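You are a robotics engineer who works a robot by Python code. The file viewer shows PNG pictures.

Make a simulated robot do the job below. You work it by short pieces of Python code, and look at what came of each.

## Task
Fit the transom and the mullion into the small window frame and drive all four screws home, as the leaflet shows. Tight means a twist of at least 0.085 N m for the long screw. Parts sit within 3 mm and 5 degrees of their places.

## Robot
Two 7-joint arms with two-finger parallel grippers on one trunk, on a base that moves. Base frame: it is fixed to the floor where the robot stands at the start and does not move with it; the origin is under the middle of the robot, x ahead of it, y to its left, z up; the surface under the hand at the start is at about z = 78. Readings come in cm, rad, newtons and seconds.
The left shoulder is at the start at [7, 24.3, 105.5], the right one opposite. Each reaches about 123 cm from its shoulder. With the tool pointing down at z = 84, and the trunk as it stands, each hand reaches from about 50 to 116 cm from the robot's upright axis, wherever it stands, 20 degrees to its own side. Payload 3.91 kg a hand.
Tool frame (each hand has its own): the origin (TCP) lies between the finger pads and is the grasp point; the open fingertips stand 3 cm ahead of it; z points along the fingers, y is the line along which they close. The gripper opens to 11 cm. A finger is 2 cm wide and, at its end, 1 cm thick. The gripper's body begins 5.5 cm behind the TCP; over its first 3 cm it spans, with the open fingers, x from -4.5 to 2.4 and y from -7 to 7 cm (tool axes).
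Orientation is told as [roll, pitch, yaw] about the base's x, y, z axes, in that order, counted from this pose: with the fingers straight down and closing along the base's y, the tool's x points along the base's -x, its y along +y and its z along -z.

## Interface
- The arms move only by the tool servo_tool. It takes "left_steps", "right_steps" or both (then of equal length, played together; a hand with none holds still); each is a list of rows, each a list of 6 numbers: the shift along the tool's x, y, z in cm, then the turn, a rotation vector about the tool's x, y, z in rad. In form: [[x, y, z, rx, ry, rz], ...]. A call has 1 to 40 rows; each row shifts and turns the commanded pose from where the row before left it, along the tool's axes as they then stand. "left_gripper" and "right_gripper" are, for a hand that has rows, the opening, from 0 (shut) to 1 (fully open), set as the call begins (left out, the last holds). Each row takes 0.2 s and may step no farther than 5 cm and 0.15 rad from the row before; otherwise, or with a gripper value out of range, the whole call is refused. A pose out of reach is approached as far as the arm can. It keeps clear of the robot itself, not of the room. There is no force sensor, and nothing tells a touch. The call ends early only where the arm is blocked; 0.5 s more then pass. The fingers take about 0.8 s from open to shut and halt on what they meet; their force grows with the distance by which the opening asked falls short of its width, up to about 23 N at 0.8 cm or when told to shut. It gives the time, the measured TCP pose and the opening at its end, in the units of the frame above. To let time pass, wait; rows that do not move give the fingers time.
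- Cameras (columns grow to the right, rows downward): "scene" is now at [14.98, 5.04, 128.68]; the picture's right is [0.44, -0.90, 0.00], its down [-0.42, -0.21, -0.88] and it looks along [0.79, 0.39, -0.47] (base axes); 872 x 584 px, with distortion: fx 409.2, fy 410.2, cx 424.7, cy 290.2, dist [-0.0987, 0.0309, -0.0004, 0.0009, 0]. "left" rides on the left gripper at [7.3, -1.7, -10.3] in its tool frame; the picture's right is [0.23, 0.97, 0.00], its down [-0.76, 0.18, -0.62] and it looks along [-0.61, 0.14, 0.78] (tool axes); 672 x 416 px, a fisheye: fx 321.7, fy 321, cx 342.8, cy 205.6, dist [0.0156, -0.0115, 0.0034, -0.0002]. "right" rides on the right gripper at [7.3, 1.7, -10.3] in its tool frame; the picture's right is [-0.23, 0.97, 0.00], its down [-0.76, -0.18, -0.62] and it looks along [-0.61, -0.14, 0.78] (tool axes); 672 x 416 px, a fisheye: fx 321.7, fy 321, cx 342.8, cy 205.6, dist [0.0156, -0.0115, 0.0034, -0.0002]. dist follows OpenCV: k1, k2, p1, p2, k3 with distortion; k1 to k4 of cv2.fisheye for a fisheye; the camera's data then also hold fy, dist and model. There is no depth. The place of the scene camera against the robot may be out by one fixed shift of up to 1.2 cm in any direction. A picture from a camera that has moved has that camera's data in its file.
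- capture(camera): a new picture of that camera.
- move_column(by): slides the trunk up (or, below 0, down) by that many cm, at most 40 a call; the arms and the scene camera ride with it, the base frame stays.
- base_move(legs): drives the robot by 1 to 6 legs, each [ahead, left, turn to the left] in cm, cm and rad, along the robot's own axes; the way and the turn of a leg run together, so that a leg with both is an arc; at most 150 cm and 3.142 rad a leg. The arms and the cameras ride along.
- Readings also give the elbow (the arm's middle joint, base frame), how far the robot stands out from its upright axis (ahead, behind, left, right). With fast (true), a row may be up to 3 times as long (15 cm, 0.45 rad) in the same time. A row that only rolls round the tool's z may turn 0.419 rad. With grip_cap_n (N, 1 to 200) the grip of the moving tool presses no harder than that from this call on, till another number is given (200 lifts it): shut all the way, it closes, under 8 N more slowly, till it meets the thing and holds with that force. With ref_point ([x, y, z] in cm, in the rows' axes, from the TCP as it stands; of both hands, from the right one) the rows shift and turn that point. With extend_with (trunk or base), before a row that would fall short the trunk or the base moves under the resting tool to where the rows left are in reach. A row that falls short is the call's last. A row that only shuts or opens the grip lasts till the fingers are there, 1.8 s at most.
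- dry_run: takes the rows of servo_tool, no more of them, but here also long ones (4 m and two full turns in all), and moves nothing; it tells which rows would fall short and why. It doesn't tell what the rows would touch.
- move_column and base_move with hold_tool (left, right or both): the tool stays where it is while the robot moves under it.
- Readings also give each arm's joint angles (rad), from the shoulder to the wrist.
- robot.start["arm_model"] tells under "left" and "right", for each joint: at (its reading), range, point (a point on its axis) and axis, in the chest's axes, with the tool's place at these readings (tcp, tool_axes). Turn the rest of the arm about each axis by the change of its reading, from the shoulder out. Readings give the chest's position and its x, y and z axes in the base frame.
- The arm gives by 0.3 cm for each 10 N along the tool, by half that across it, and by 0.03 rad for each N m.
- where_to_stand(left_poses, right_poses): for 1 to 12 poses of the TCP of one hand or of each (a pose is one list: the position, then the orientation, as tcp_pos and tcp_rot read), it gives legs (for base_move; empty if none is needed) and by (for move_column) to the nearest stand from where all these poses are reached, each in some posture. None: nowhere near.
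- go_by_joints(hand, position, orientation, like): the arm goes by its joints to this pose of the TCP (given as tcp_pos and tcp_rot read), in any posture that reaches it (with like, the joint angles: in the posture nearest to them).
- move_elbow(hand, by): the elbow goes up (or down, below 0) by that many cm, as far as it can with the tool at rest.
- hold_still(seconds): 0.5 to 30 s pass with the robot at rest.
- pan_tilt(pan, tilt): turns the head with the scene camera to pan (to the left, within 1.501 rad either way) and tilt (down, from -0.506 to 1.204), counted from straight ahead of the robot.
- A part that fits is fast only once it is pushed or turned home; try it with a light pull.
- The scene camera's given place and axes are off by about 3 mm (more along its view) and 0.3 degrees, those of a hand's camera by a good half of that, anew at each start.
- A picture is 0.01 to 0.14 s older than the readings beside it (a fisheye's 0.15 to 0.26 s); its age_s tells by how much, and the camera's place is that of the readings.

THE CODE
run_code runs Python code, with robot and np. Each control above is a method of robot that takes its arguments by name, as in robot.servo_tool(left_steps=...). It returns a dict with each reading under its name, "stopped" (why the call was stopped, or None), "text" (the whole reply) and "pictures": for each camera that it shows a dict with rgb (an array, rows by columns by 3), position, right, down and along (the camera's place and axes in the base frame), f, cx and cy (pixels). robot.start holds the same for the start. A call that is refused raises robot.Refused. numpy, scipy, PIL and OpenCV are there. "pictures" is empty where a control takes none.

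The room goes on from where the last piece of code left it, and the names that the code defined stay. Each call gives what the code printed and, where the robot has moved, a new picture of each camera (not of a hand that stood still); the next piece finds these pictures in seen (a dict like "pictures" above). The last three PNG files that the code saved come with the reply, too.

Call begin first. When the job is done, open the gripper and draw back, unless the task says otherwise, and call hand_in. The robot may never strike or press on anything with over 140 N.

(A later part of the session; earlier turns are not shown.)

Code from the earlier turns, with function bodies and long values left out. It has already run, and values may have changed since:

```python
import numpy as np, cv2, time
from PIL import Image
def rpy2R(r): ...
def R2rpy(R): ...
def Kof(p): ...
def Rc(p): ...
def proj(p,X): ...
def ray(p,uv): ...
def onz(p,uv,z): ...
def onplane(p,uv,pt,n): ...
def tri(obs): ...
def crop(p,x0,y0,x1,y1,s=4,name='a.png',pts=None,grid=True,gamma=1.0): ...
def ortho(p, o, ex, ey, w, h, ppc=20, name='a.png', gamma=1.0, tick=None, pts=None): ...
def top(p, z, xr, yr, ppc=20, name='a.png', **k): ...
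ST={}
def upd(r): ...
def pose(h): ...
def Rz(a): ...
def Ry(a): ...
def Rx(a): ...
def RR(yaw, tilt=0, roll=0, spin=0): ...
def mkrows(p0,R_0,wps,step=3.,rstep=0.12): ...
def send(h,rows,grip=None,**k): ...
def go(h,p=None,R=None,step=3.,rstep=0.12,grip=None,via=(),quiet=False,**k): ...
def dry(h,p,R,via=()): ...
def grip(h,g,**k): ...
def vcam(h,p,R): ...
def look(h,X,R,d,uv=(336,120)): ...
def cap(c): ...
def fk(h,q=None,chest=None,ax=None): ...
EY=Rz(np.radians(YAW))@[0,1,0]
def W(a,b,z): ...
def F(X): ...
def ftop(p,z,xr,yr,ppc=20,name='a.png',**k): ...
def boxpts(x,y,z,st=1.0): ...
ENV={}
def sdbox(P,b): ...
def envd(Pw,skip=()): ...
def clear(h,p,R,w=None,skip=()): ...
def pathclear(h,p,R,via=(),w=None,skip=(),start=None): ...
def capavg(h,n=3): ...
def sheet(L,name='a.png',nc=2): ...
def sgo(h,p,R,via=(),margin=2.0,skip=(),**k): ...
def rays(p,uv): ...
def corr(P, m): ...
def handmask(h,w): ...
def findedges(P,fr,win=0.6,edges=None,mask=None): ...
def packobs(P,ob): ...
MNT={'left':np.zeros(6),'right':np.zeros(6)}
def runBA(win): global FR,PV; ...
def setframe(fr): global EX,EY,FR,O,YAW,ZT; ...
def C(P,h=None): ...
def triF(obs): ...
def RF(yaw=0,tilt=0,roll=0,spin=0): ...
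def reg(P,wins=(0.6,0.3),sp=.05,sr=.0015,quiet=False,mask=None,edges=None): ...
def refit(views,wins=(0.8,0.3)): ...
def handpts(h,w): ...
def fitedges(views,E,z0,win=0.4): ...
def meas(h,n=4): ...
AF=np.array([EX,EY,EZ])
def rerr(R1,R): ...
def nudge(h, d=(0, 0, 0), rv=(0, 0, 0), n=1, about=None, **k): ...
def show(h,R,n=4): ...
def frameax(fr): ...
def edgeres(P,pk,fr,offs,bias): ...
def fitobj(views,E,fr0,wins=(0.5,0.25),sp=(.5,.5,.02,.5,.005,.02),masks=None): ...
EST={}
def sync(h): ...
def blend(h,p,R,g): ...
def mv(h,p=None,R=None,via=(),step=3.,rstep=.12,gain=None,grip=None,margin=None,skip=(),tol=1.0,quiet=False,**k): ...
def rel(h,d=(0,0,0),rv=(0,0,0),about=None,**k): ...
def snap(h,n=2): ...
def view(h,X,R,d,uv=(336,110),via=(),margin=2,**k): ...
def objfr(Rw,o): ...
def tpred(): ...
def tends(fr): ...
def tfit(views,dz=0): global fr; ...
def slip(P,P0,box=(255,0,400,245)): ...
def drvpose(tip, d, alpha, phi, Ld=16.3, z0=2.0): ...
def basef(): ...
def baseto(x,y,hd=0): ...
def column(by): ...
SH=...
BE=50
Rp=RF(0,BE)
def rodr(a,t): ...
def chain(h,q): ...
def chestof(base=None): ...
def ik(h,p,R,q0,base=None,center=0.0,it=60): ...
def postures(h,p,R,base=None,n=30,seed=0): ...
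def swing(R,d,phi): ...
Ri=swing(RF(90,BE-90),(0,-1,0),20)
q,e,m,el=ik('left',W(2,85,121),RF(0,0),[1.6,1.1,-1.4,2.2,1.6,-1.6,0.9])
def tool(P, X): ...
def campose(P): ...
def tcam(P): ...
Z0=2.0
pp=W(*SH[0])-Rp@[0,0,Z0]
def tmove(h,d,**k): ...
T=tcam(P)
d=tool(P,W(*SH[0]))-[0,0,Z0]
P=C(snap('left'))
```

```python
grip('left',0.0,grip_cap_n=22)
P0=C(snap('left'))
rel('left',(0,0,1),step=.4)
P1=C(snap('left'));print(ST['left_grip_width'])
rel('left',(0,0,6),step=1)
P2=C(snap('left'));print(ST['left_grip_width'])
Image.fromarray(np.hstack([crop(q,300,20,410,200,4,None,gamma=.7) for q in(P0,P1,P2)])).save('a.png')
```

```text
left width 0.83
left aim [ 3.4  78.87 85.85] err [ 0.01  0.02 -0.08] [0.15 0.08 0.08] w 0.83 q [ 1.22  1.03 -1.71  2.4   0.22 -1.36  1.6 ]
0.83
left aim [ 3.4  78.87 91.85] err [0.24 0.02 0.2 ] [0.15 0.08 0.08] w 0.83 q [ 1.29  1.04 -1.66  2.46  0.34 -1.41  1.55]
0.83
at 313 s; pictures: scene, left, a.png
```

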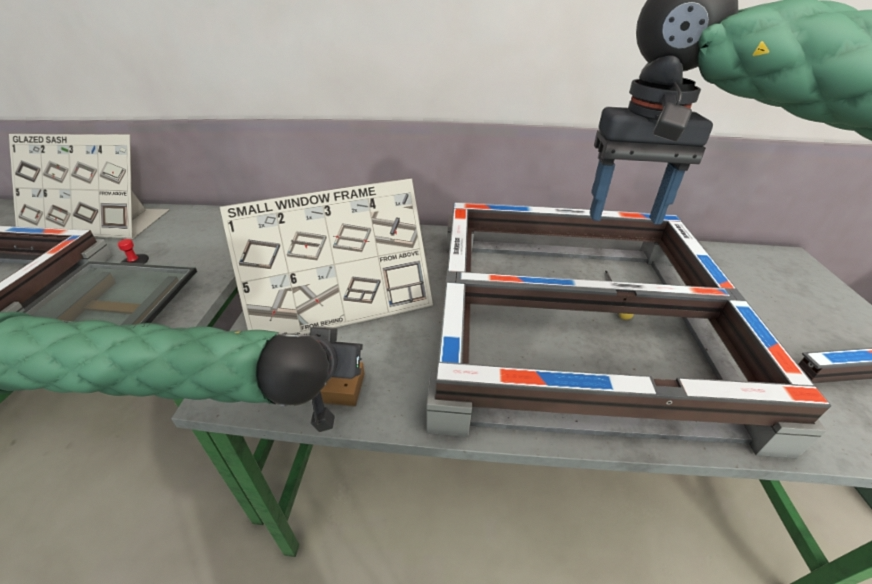

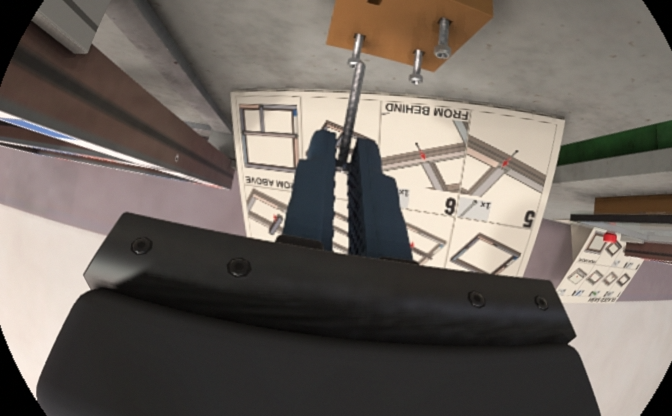

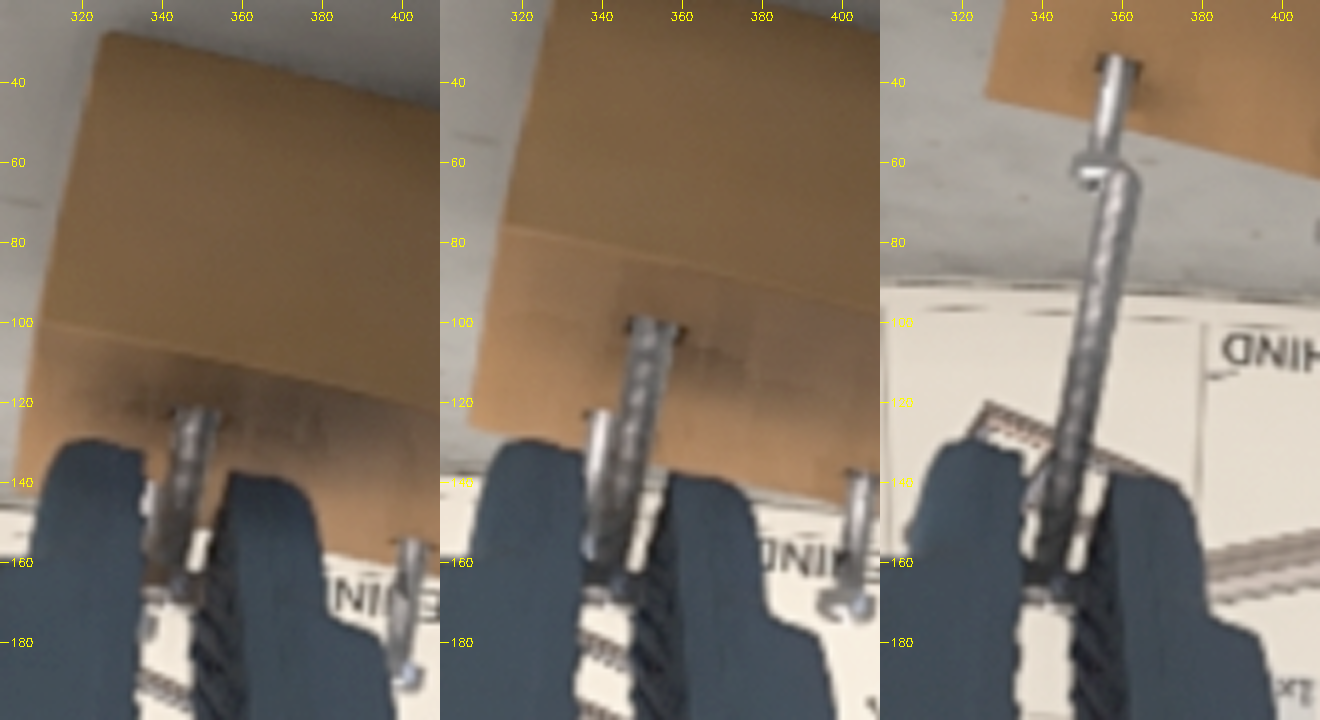

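```python
T=tcam(P2);hd=np.array([-.1,0,2.1]);sdir=np.array([np.sin(np.radians(BE)),0,np.cos(np.radians(BE))])
for L in(4.8,5.0,5.2,5.4): print(L,proj(T,hd+sdir*L))
def hhdist(pl,Rl,pr,Rr,wl=None,wr=None):
    from scipy.spatial import cKDTree
    A=handpts('left',ST['left_grip_width'] if wl is None else wl);B=handpts('right',ST['right_grip_width'] if wr is None else wr);res=[]
    for a,(Pa,ra) in A.items():
        t=cKDTree(Pa@Rl.T+pl)
        for b,(Pb,rb) in B.items(): res.append((round(float(t.query(Pb@Rr.T+pr)[0].min()-ra-rb),1),a,b))
    return sorted(res)[:2]
HL=np.array([28,62,89.55])
tipT=hd+sdir*5.2
pi_=W(*(HL+[0,3,0]))-Ri@tipT;print(F(pi_),clear('left',pi_,Ri))
Ro=RF(0,42);po=look('right',W(28,64,89.55),Ro,24,(336,95));print(F(po),clear('right',po,Ro,w=0),hhdist(pi_,Ri,po,Ro,wr=0),F(vcam('right',po,Ro)['position']))
via=[(W(6,78,100),RF(0,25)),(W(14,73,102),RF(45,-10)),(pi_+AF.T@[-4,0,6],Ri)]
print(pathclear('left',pi_,Ri,via));dry('left',pi_,Ri,via);dry('right',po,Ro);
```

```text
4.8 [[359.747  68.825]]
5.0 [[360.406  65.282]]
5.2 [[361.057  61.778]]
5.4 [[361.702  58.313]]
[27.428 71.473 91.122] [(3.8, 'body', 'leaflet'), (6.1, 'finger', 'leaflet'), (7.5, 'wrist', 'leaflet'), (14.2, 'cam', 'lj')]
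[19.587 64.556 98.53 ] [(4.8, 'finger', 'lj'), (8.1, 'cam', 'lj'), (10.0, 'body', 'lj'), (12.8, 'wrist', 'lj')] [(2.2, 'cam', 'body'), (5.9, 'cam', 'finger')] [  7.263  66.228 101.424]
(3.8, 'body', 'leaflet')
every row is in reach
every row is in reach
at 313 s; pictures: scene
```

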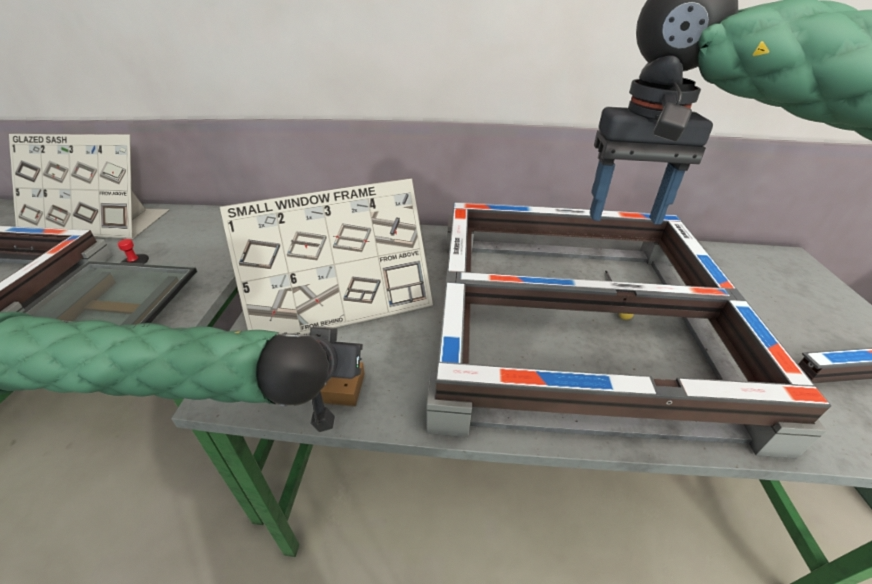

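```python
Ri=swing(RF(90,BE-90),(0,-1,0),15);pi_=W(*(HL+[0,3,0]))-Ri@tipT
Ro=RF(0,52);po=look('right',W(28,65,89.55),Ro,27,(336,95));print(F(po),clear('right',po,Ro,w=0),F(vcam('right',po,Ro)['position']))
for k in(0,3,7): print(hhdist(pi_-EY*k,Ri,po,Ro,wr=0))
via=[(W(6,78,100),RF(0,25)),(W(14,73,102),RF(45,-10)),(pi_+AF.T@[-4,0,6],Ri)]
mv('left',pi_,Ri,via=via,margin=2,step=2,rstep=.08)
mv('right',po,Ro,via=[(W(10,50,110),RF(0,30)),(po+[0,0,4]-3*EY,Ro)],margin=2,grip=0.1)
Pl=reg(snap('left'));Pr=reg(snap('right'))
crop(Pl,300,0,420,170,6,'a.png',gamma=.7,pts=proj(Pl,W(*HL)));crop(Pr,250,30,450,150,6,'b.png',gamma=.7,pts=proj(Pr,W(*HL)))
```

```text
[15.345 65.835 97.944] [(5.1, 'finger', 'lj'), (6.0, 'cam', 'near'), (8.4, 'body', 'lj'), (10.6, 'wrist', 'near')] [ 2.705 67.506 98.655]
[(6.9, 'body', 'finger'), (7.8, 'body', 'body')]
[(4.3, 'body', 'finger'), (6.1, 'body', 'body')]
[(1.9, 'body', 'finger'), (5.0, 'wrist', 'finger')]
left aim [27.57 71.47 91.17] err [0.05 0.02 0.02] [ 0.04 -0.03  0.34] w 0.83 q [ 1.18  0.79 -1.27  1.68  1.65 -0.95  2.21]
right aim [15.35 65.83 97.94] err [ 0.08 -0.19 -0.02] [-0.18  0.09 -0.14] w 1.06 q [ 1.55  0.4  -1.74  2.05 -2.58  1.55 -1.4 ]
reg n 8 med 0.04 shift F [ 0.   -0.03  0.03] turn [ 0.05 -0.03  0.05]
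reg n 40 med 0.06 shift F [-0.01  0.02  0.07] turn [-0.07  0.07  0.03]
at 326 s; pictures: scene, right, left, a.png, b.png
```

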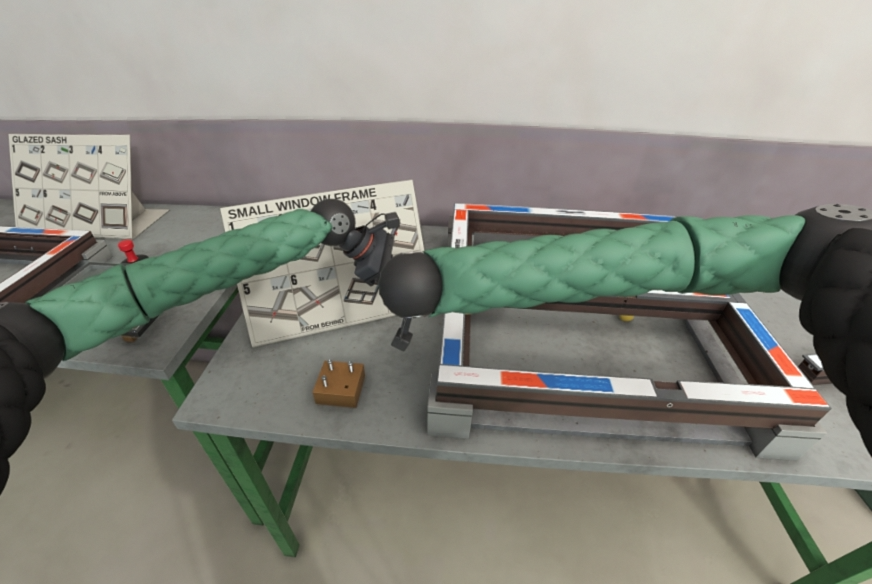

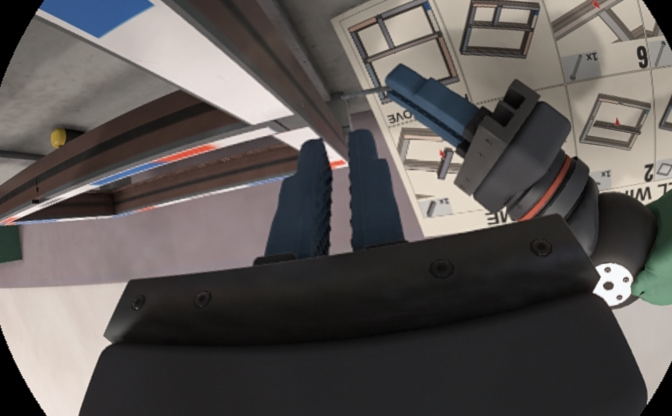

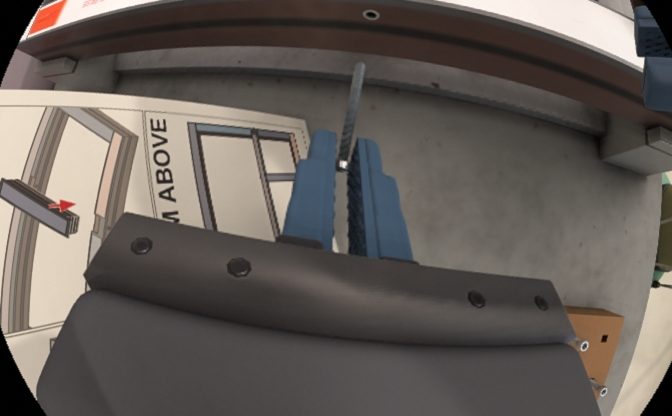

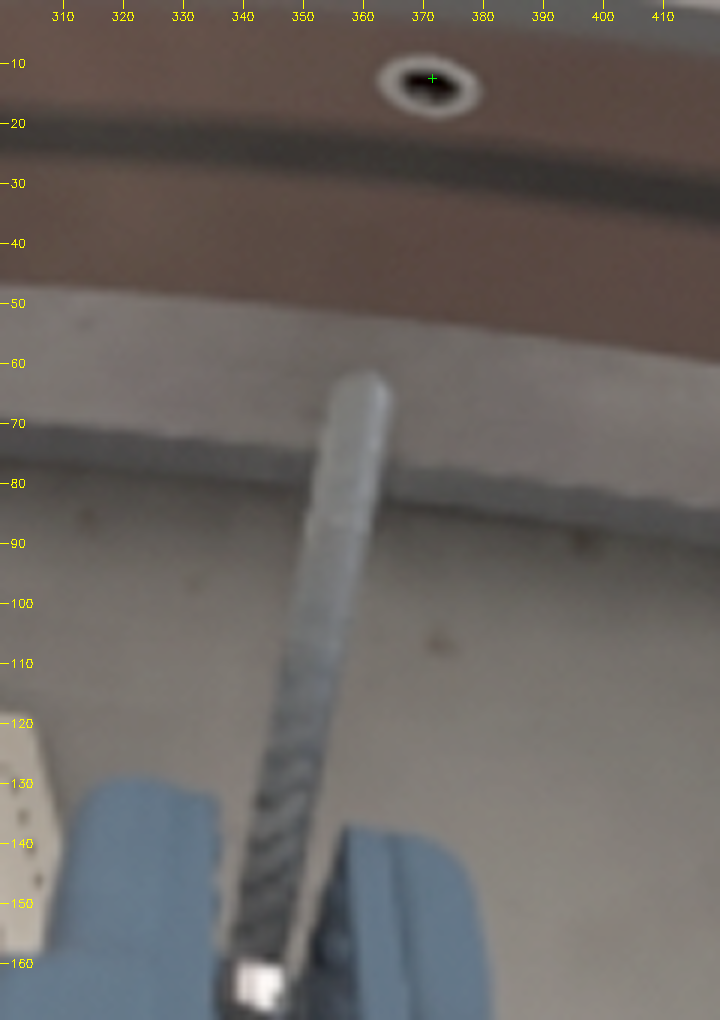

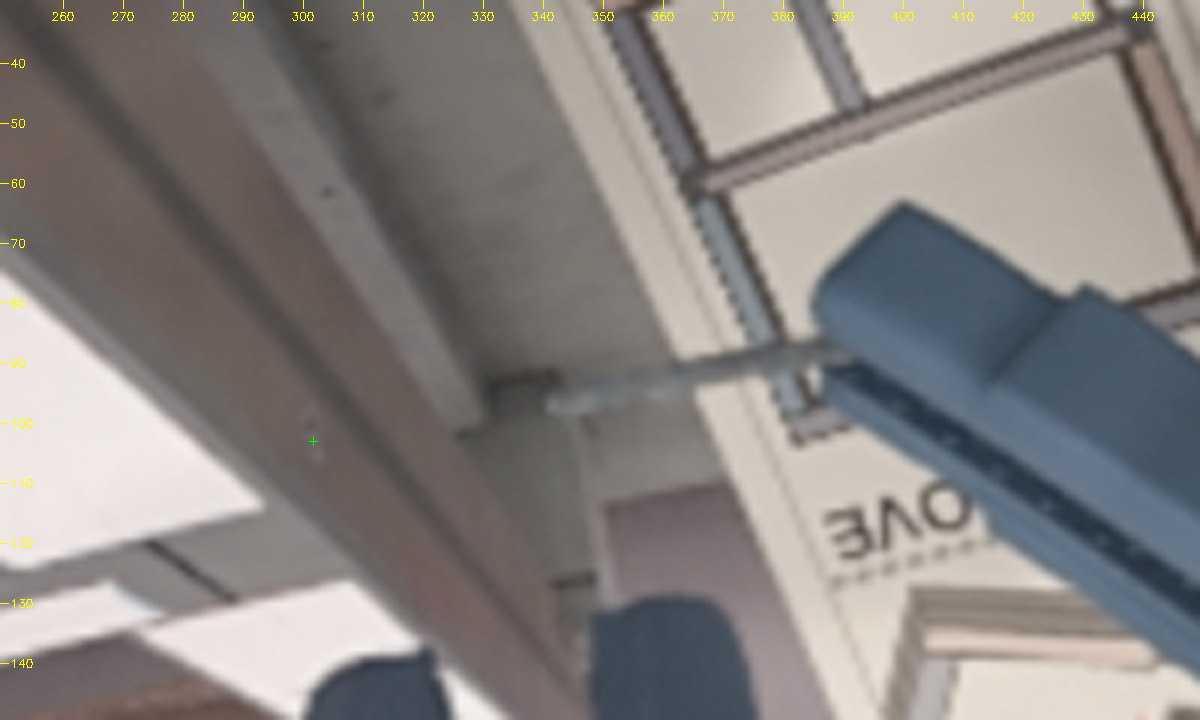

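```python
def line2(Pa,ua,Pb,ub):
    na=np.cross(ray(Pa,ua[0]),ray(Pa,ua[1]));nb=np.cross(ray(Pb,ub[0]),ray(Pb,ub[1]));na/=np.linalg.norm(na);nb/=np.linalg.norm(nb)
    d=np.cross(na,nb);d/=np.linalg.norm(d)
    tip=onplane(Pa,ua[0],Pb['position'],nb);back=onplane(Pa,ua[1],Pb['position'],nb)
    d*=np.sign(d@(tip-back));return tip,d
hole=triF([(Pl,(371.0,13.7)),(Pr,(301.8,102.8))]);print(F(onplane(Pl,(371,13.7),W(0,62,0),EY)))
tip,d=line2(Pl,[(360.1,62.5),(343.6,150)],Pr,[(341,96.2),(385,88)]);print(F(tip),AF@d,proj(Pr,tip))
tipT=tool(Pl,tip);dT=campose(Pl)[1].T@d;print(tipT,dT)
```

```text
[28.033 62.014 89.5  ] [array([ 0. , -0.5]), array([ 0.2, -0.2])]
[28.038 62.    89.439]
[28.074 65.249 89.698] [ 0.002 -1.    -0.012] [[340.382  96.325]]
[ 3.866 -0.05   5.307] [0.757 0.005 0.653]
at 326 s; pictures: none, as the robot has not moved
```

```python
HL=np.array([28.03,62,89.49])
rel('left',HL+[0,.45,0]-F(tip),(-.7,0,0),about=tip,step=.8)
Pl=reg(snap('left'));Pr=reg(snap('right'))
a=crop(Pl,335,30,385,100,12,None,gamma=.7);b=crop(Pr,285,70,345,140,12,None,gamma=.7)
Image.fromarray(np.hstack([a,b])).save('a.png')
p,R=campose(Pl);print(F(p+R@tipT),AF@R@dT,proj(Pl,W(*HL)),proj(Pr,W(*HL)),proj(Pr,p+R@tipT))
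```

```text
left aim [27.55 68.7  90.89] err [0.03 0.17 0.17] [ 0.15  0.06 -0.02] w 0.83 q [ 1.18  0.76 -1.28  1.67  1.62 -0.93  2.24]
reg n 26 med 0.05 shift F [-0.06  0.13  0.02] turn [-0.04  0.06  0.02]
reg n 40 med 0.06 shift F [0.01 0.01 0.07] turn [-0.07  0.08  0.03]
[28.044 62.459 89.492] [ 0.    -1.    -0.003] [[361.908  54.631]] [[301.874 102.481]] [[307.203 101.287]]
at 328 s; pictures: scene, left, a.png
```

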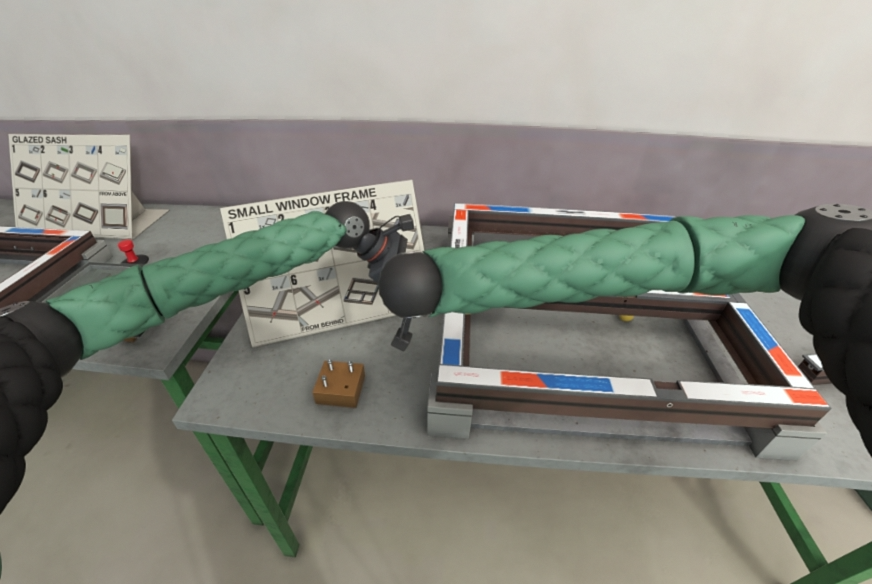

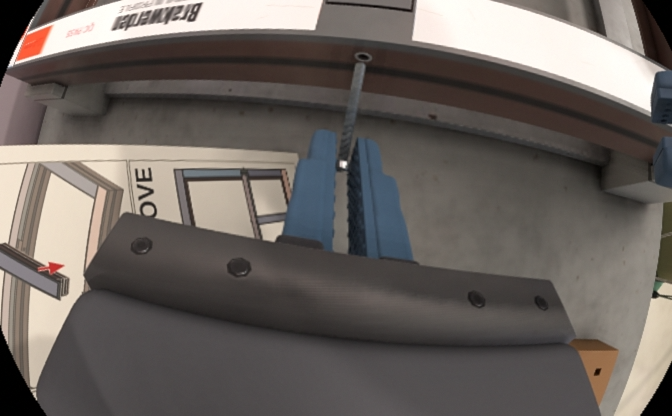

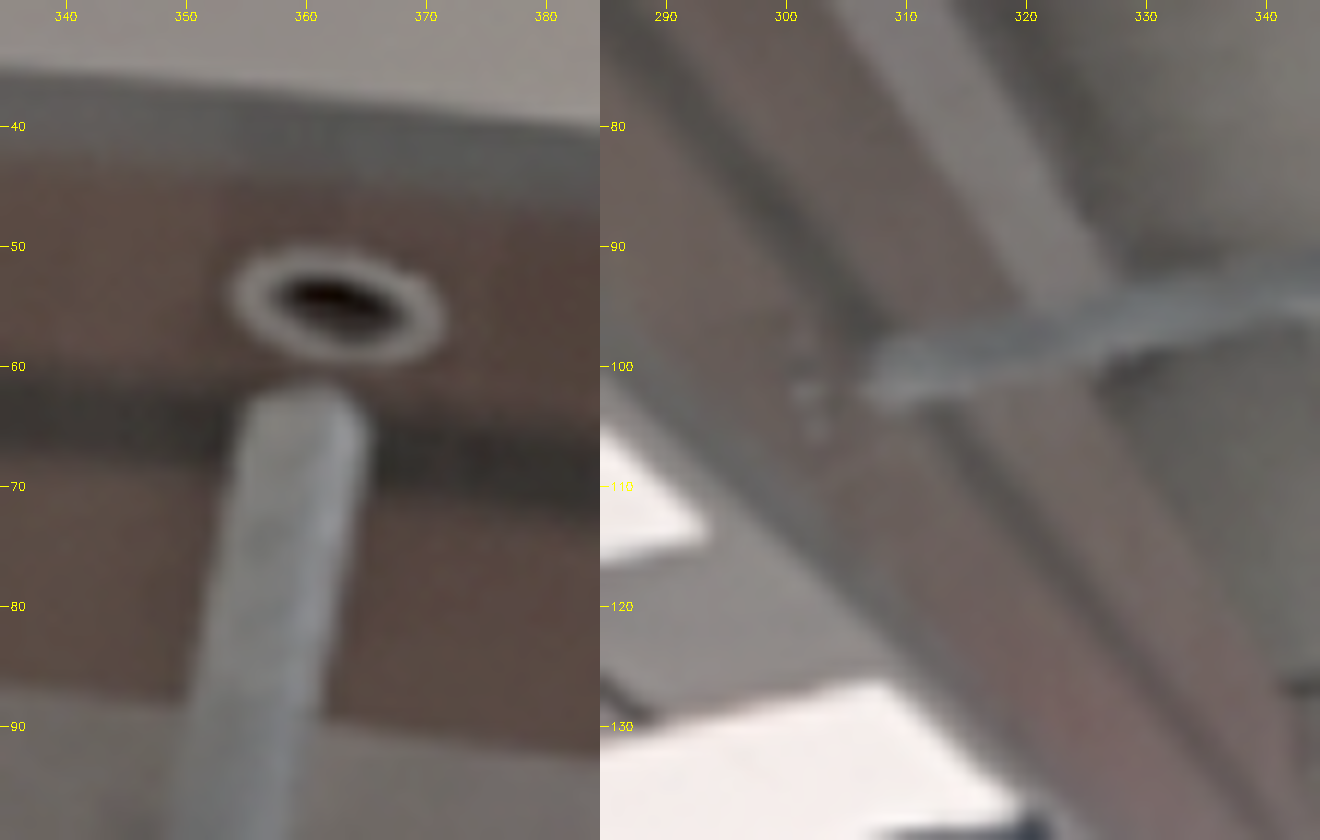

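```python
rel('left',(-.04,0,-.02))
ims=[]
for i in range(3):
    rel('left',(0,-.4,0),step=.2)
    Pl=snap('left');Pr=snap('right')
    ims.append(np.vstack([crop(Pl,320,45,390,175,6,None,gamma=.7),crop(Pr,290,75,360,120,6,None,gamma=.7)]))
Image.fromarray(np.hstack(ims)).save('a.png')
```

```text
left aim [27.51 68.7  90.87] err [ 0.09 -0.06 -0.11] [ 0.15  0.06 -0.02] w 0.83 q [ 1.18  0.75 -1.28  1.67  1.62 -0.93  2.24]
left aim [27.51 68.3  90.87] err [ 0.04  0.09 -0.01] [ 0.15  0.06 -0.14] w 0.83 q [ 1.18  0.75 -1.28  1.67  1.61 -0.93  2.25]
left aim [27.51 67.9  90.87] err [ 0.14 -0.07 -0.06] [ 0.15  0.06 -0.02] w 0.83 q [ 1.18  0.74 -1.28  1.67  1.61 -0.93  2.26]
left aim [27.51 67.5  90.87] err [ 0.09  0.01 -0.12] [ 0.15  0.06 -0.02] w 0.83 q [ 1.18  0.74 -1.28  1.67  1.6  -0.93  2.26]
at 335 s; pictures: scene, left, a.png
```

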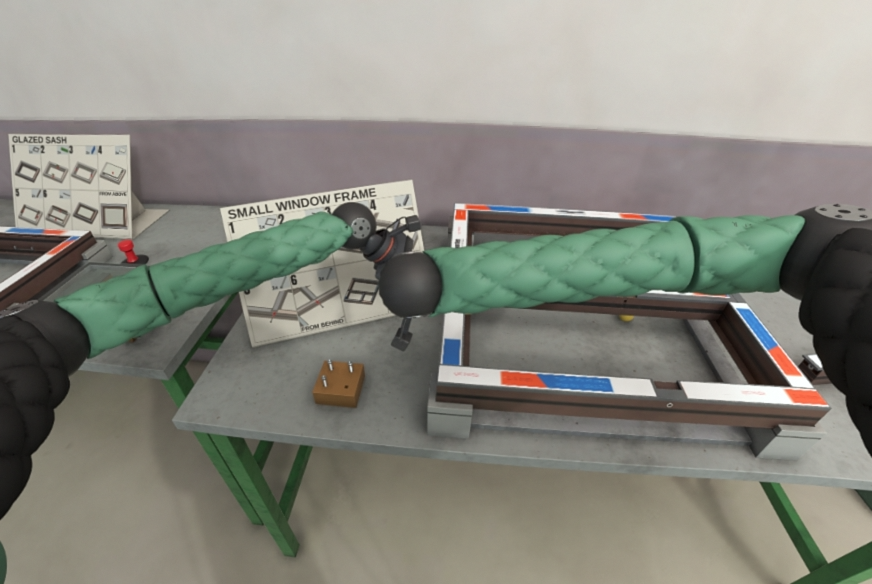

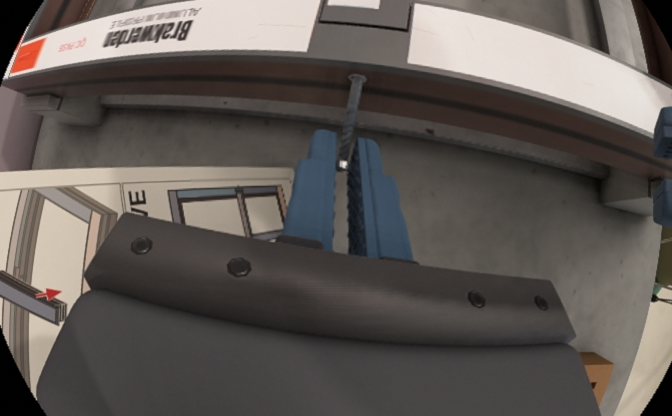

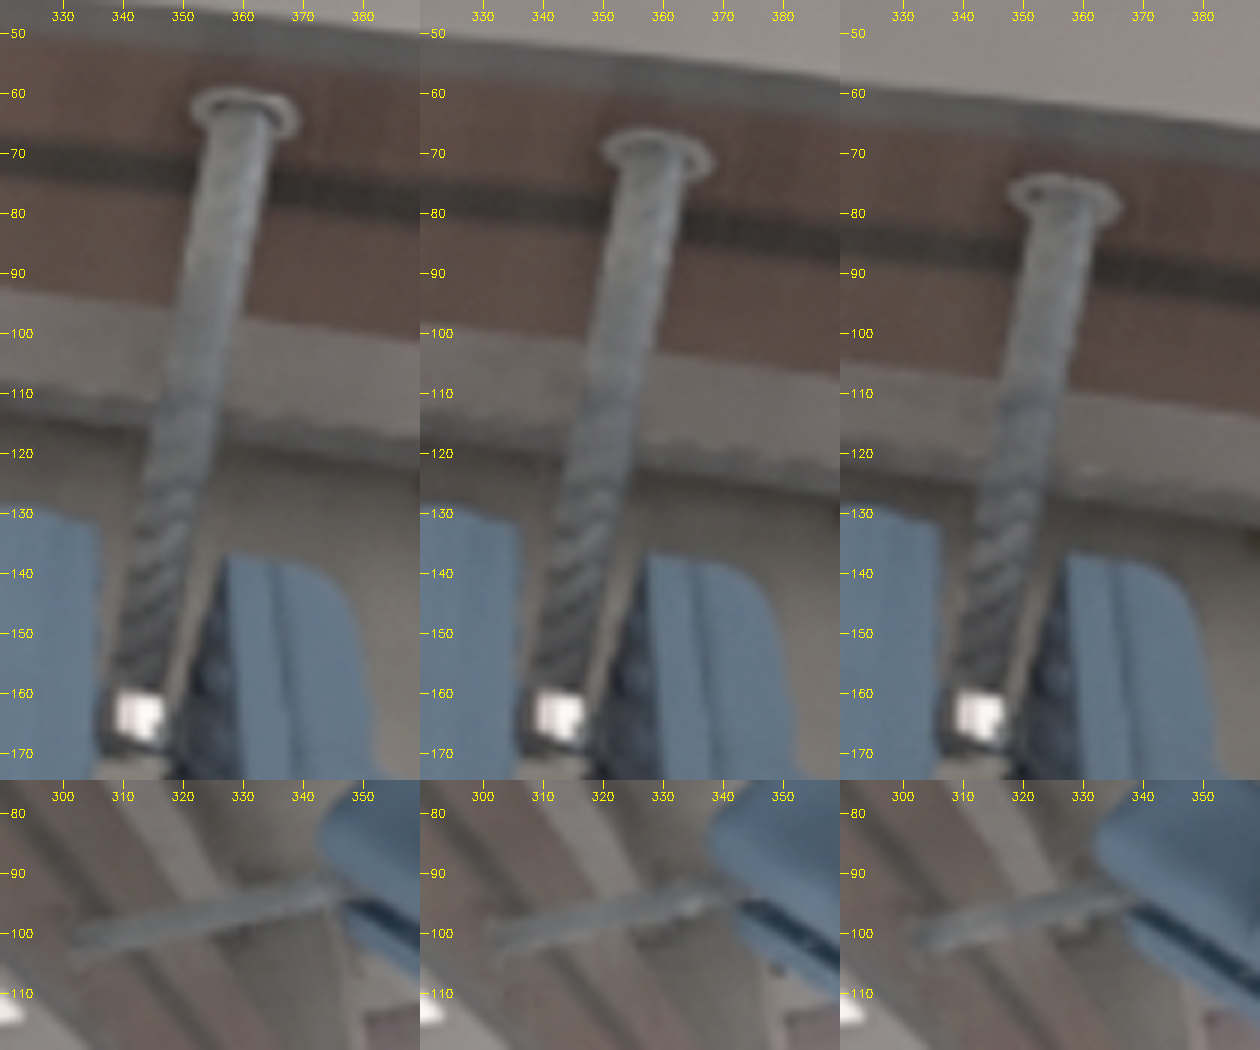

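```python
rel('right',(-1.5,0,0))
ims=[]
for dy in(1.2,1.0,.5):
    rel('left',(0,-dy,0),step=.3)
    Pl=reg(snap('left'));Pr=snap('right');p,R=campose(Pl);print(F(p+R@tipT),F(p+R@[1,0,3]))
    ims.append(np.vstack([crop(Pl,310,70,380,190,6,None,gamma=.7),crop(Pr,280,75,350,130,6,None,gamma=.7)]))
Image.fromarray(np.hstack(ims)).save('a.png')
```

```text
right aim [13.89 65.74 97.93] err [-0.01 -0.04 -0.2 ] [-0.02 -0.01  0.08] w 1.06 q [ 1.55  0.4  -1.74  2.08 -2.58  1.57 -1.38]
left aim [27.51 66.3  90.87] err [ 0.1  -0.01 -0.04] [ 0.15  0.06 -0.02] w 0.83 q [ 1.18  0.72 -1.28  1.67  1.59 -0.93  2.28]
reg n 41 med 0.05 shift F [ 0.06 -0.04 -0.02] turn [0.02 0.06 0.01]
[28.018 59.881 89.382] [27.98  63.558 89.254]
left aim [27.51 65.3  90.87] err [ 0.1   0.15 -0.04] [ 0.15  0.06 -0.02] w 0.83 q [ 1.18  0.71 -1.29  1.67  1.58 -0.92  2.3 ]
reg n 41 med 0.03 shift F [-0.   -0.08 -0.09] turn [0.01 0.05 0.02]
[28.024 58.876 89.333] [27.988 62.552 89.197]
left aim [27.51 64.8  90.87] err [ 0.09 -0.05 -0.03] [ 0.15  0.06 -0.02] w 0.83 q [ 1.18  0.7  -1.29  1.67  1.57 -0.92  2.3 ]
reg n 42 med 0.04 shift F [ 0.03  0.06 -0.11] turn [-0.08  0.09  0.03]
[28.026 58.367 89.396] [27.989 62.043 89.263]
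at 342 s; pictures: scene, right, left, a.png
```

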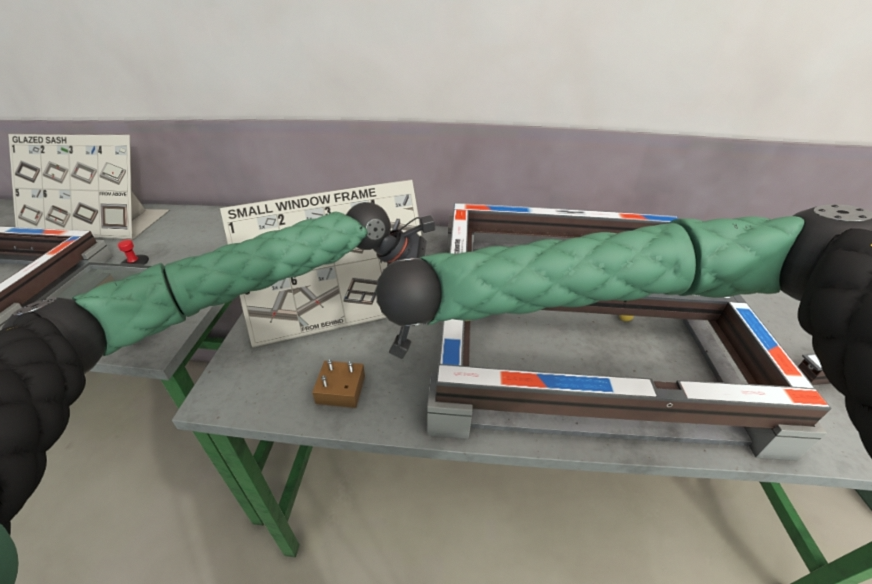

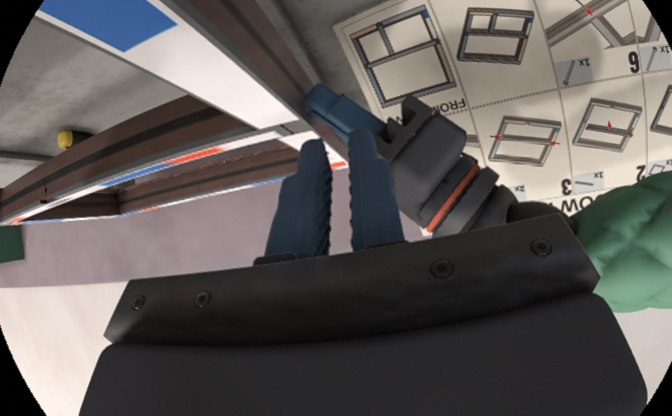

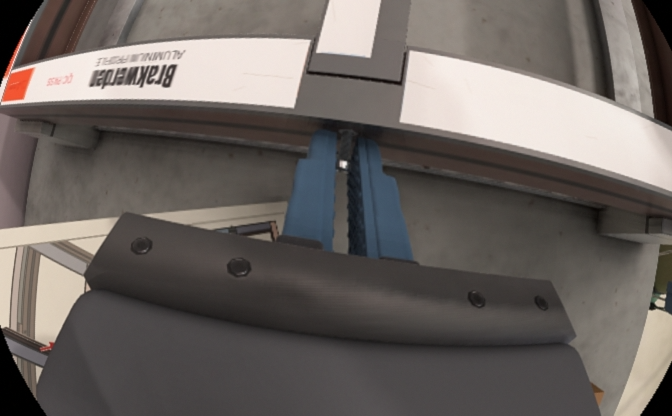

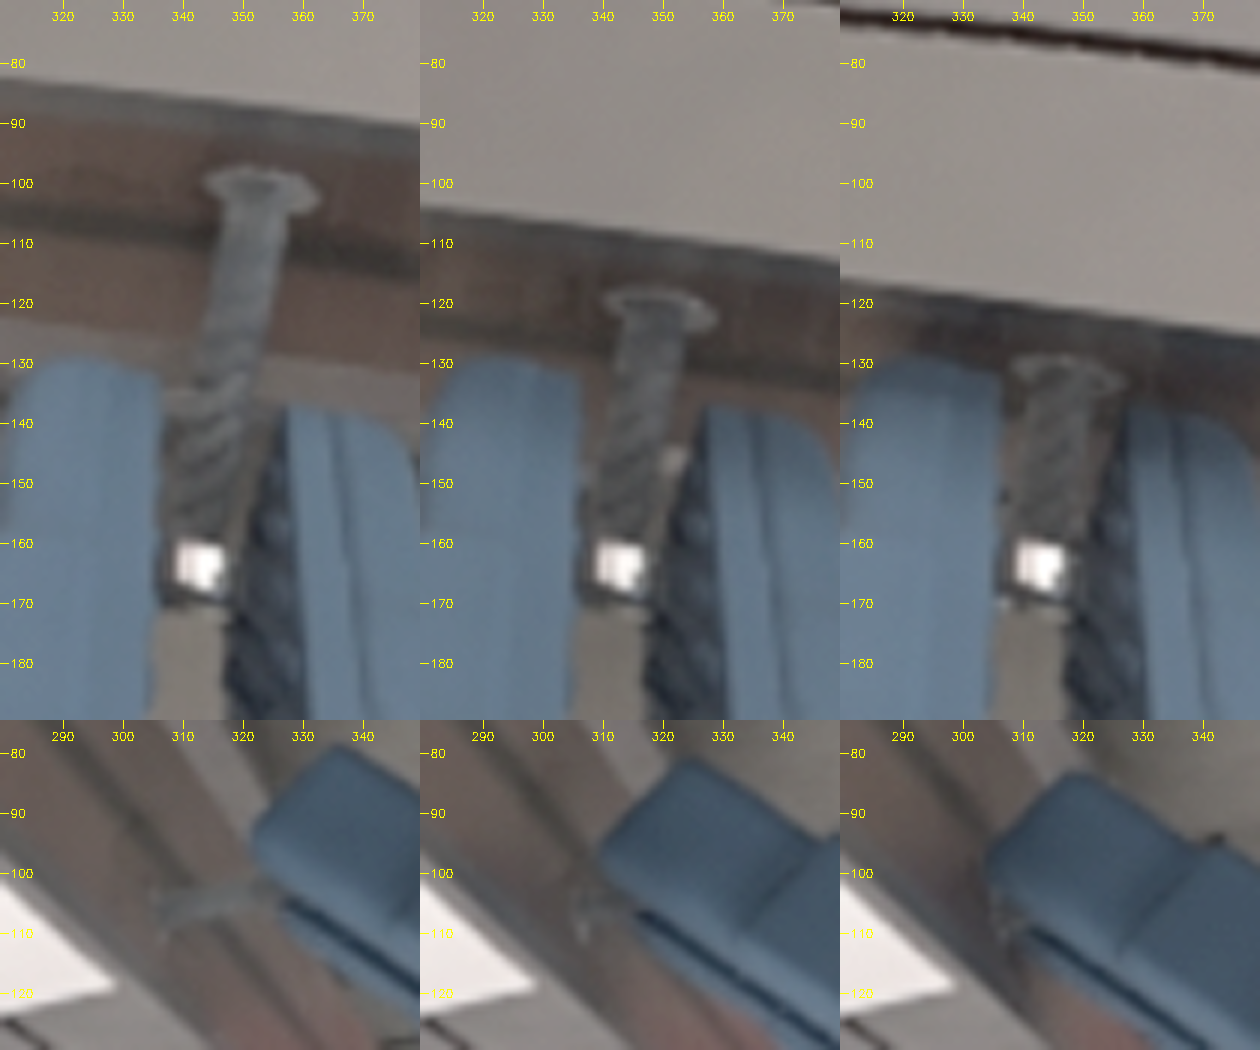

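```python
grip('left',0.17)
rel('left',(0,.7,0.05),step=.3)
grip('left',0.0,grip_cap_n=10)
ims=[]
for dy in(0,.2,.2,.2):
    if dy: rel('left',(0,-dy,0),step=.1)
    Pl=reg(snap('left'));p,R=campose(Pl);print(F(p+R@[1,0,3]),ST['left_grip_width'])
    ims.append(crop(Pl,320,105,370,175,7,None,gamma=.6))
Image.fromarray(np.hstack(ims)).save('a.png')
```

```text
left width 1.94
left aim [27.51 65.5  90.92] err [0.13 0.07 0.02] [ 0.03  0.04 -0.1 ] w 1.94 q [ 1.2   0.71 -1.3   1.67  1.59 -0.92  2.29]
left width 0.81
reg n 42 med 0.05 shift F [ 0.04 -0.07 -0.09] turn [-0.01  0.06  0.04]
[28.004 62.741 89.328] 0.81
left aim [27.51 65.3  90.92] err [0.05 0.03 0.04] [-0.12 -0.11 -0.02] w 0.81 q [ 1.19  0.71 -1.3   1.67  1.59 -0.92  2.29]
reg n 43 med 0.05 shift F [ 0.12  0.02 -0.15] turn [-0.08  0.04 -0.03]
[27.955 62.601 89.294] 0.81
left aim [27.51 65.1  90.92] err [ 0.1  -0.04  0.11] [-0.12 -0.11 -0.02] w 0.81 q [ 1.2   0.71 -1.3   1.67  1.59 -0.92  2.3 ]
reg n 42 med 0.05 shift F [ 0.03  0.14 -0.08] turn [-0.1   0.05  0.14]
[28.019 62.353 89.348] 0.81
left aim [27.51 64.9  90.92] err [ 0.28  0.05 -0.07] [-0.14 -0.2   0.06] w 0.81 q [ 1.19  0.7  -1.3   1.67  1.58 -0.92  2.3 ]
reg n 42 med 0.04 shift F [ 0.05 -0.09 -0.04] turn [ 0.03  0.08 -0.01]
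[28.015 62.202 89.278] 0.81
at 349 s; pictures: scene, a.png
```

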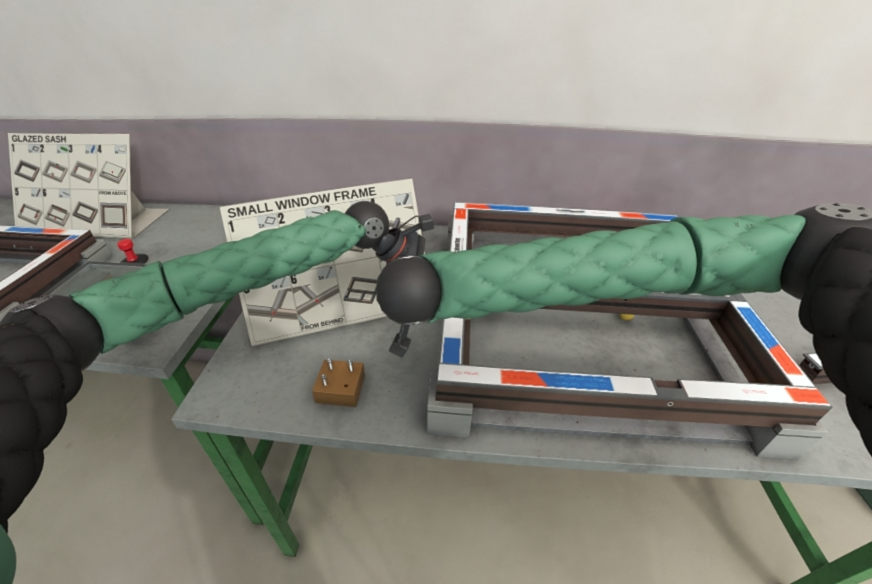

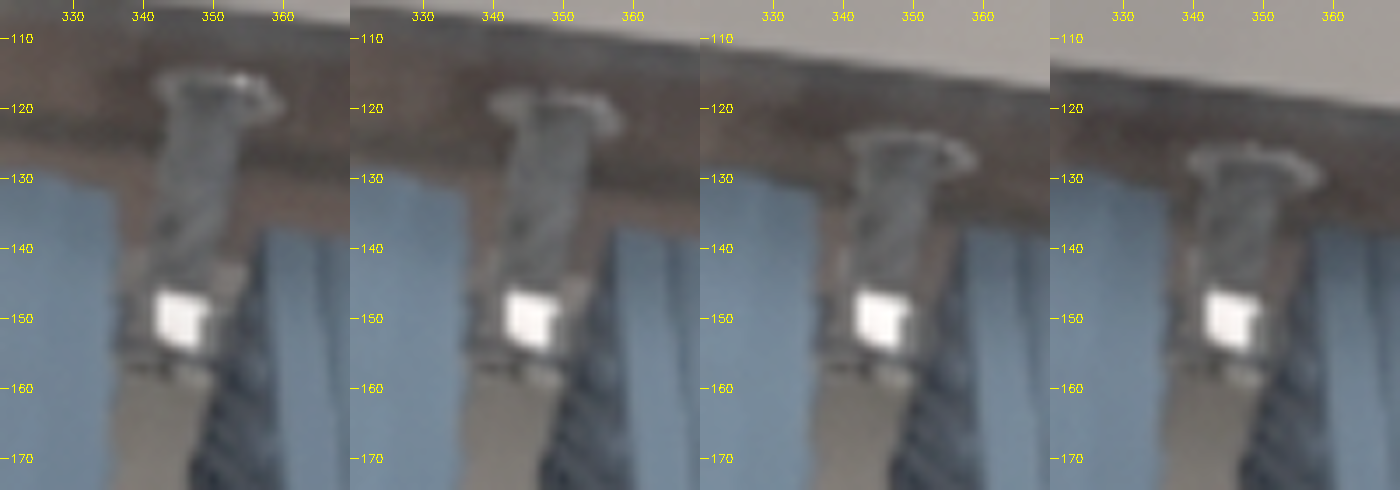

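```python
grip('left',0.17,grip_cap_n=200)
rel('left',(0,1.5,0.12),step=.4)
grip('left',0.0)
ims=[]
for dy in(0,.4,.2,.2):
    if dy: rel('left',(0,-dy,0),step=.1)
    Pl=reg(snap('left'),quiet=True);p,R=campose(Pl);print(F(p+R@[1,0,3]),ST['left_grip_width'])
    ims.append(ftop(Pl,89.5,(26.5,29.5),(61,65),85,None,gamma=.6))
Image.fromarray(np.hstack(ims)).save('a.png')
```

```text
left width 1.93
left aim [27.51 66.4  91.04] err [0.08 0.05 0.1 ] [ 0.27  0.08 -0.12] w 1.93 q [ 1.19  0.72 -1.29  1.67  1.6  -0.93  2.28]
left width 0.0
[28.019 63.686 89.343] 0.0
left aim [27.51 66.   91.04] err [ 0.22 -0.03 -0.03] [ 0.21  0.05 -0.08] w 0.0 q [ 1.19  0.72 -1.29  1.67  1.59 -0.93  2.29]
[28.004 63.301 89.458] 0.0
left aim [27.51 65.8  91.04] err [0.12 0.04 0.01] [ 0.23  0.13 -0.1 ] w 0.0 q [ 1.19  0.72 -1.29  1.67  1.59 -0.93  2.29]
[27.986 63.094 89.443] 0.0
left aim [27.51 65.6  91.04] err [ 0.15  0.21 -0.  ] [ 0.28  0.12 -0.04] w 0.0 q [ 1.19  0.71 -1.29  1.67  1.58 -0.93  2.3 ]
[28.021 63.068 89.426] 0.0
at 356 s; pictures: scene, left, a.png
```

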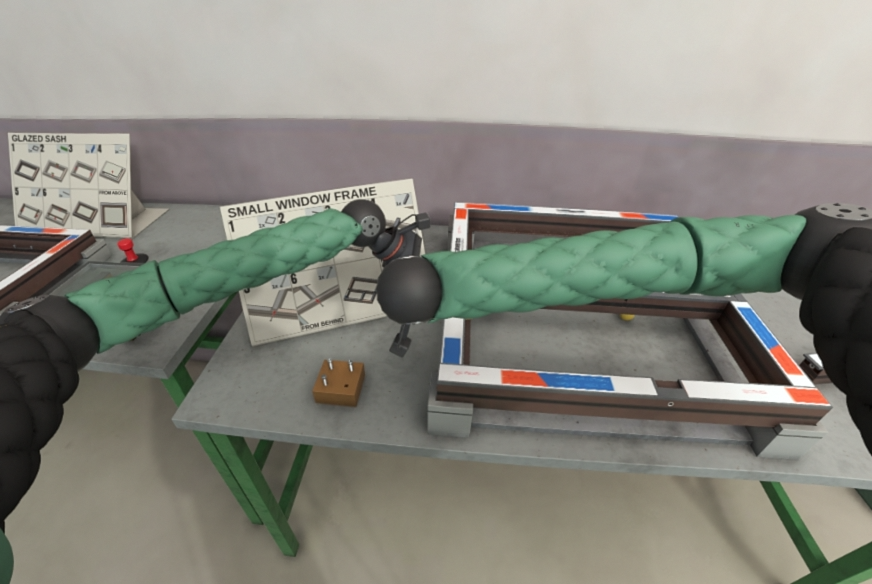

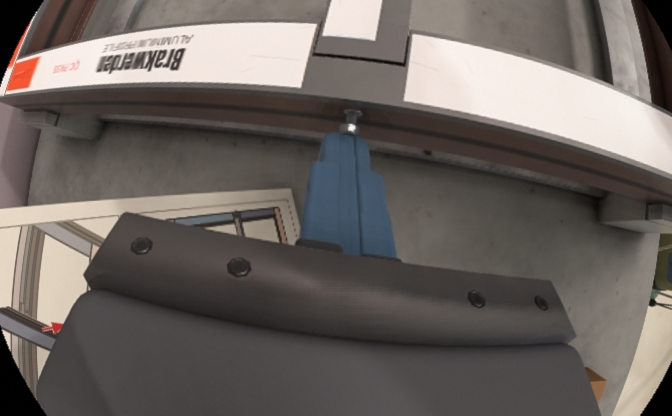

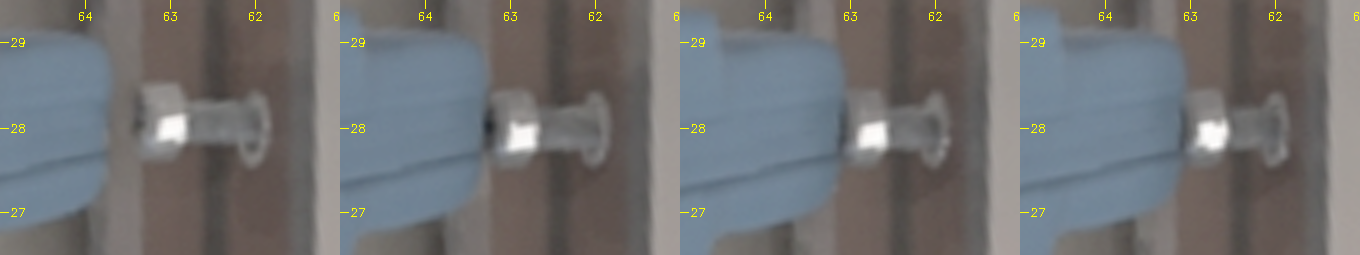

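```python
rel('left',(0,1.0,0),step=.4)
mv('right',W(5,40,108),RF(0,10),via=[(W(8,58,103),RF(0,45))],margin=2)
def fpose(headc,d,phi,dc=0.75,be=50):
    # fingers on the head; dc: the head's centre this far behind the fingertip corner
    d=np.array(d,float);yaw=np.degrees(np.arctan2(d[1],d[0]));R=swing(RF(yaw+180,be-90),d,phi)
    s=np.array([np.sin(np.radians(be)),0,np.cos(np.radians(be))])
    return W(*headc)-R@(np.array([1,0,3.])-dc*s),R
for ph in(-30,-15,0,30,60,75,90,105):
    p,R=fpose((28.03,62.85,89.49),(0,-1,0),ph);q,e,m,el=ik('left',p,R,ST['left_joint angles']);print(ph,clear('left',p,R,w=2)[1:],q.round(2),round(e,2),round(m,2))
```

```text
left aim [27.51 66.6  91.04] err [0.06 0.04 0.01] [0.09 0.03 0.01] w 0.0 q [ 1.19  0.73 -1.29  1.67  1.6  -0.93  2.28]
right aim [  5.  40. 108.] err [-0.03 -0.12 -0.22] [ 0.51 -0.37  0.18] w 1.06 q [ 1.67  0.93 -1.52  2.23 -1.63  1.58 -1.84]
-30 [(0.1, 'finger', 'lj'), (0.4, 'body', 'leaflet'), (5.2, 'cam', 'leaflet')] [ 1.24  0.53 -1.31  1.26  2.12 -1.45  2.4 ] 0.0 0.56
-15 [(2.8, 'body', 'leaflet'), (3.8, 'wrist', 'leaflet'), (9.0, 'cam', 'leaflet')] [ 1.24  0.59 -1.31  1.4   1.96 -1.28  2.34] 0.0 0.66
0 [(4.2, 'body', 'leaflet'), (6.8, 'wrist', 'leaflet'), (11.4, 'cam', 'lj')] [ 1.21  0.65 -1.29  1.53  1.79 -1.11  2.3 ] 0.0 0.7
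30 [(4.9, 'body', 'lj'), (9.8, 'wrist', 'lj'), (10.2, 'cam', 'lj')] [ 1.16  0.74 -1.31  1.74  1.35 -0.75  2.3 ] 0.0 0.7
60 [(4.5, 'body', 'lj'), (5.4, 'cam', 'lj'), (7.4, 'wrist', 'lj')] [ 0.99  0.77 -1.23  1.85  0.67 -0.47  2.46] 0.0 0.54
75 [(2.4, 'cam', 'lj'), (4.5, 'body', 'lj'), (6.3, 'wrist', 'sb')] [ 0.81  0.73 -1.08  1.85  0.32 -0.37  2.47] 0.0 0.53
90 [(0.6, 'cam', 'lj'), (2.0, 'wrist', 'sb'), (4.5, 'body', 'lj')] [ 0.62  0.65 -0.89  1.82  0.02 -0.21  2.42] 0.0 0.58
105 [(0.1, 'finger', 'lj'), (0.6, 'cam', 'lj'), (2.1, 'body', 'table')] [ 0.47  0.53 -0.7   1.76 -0.2   0.01  2.31] 0.0 0.69
at 360 s; pictures: scene, right, left
```

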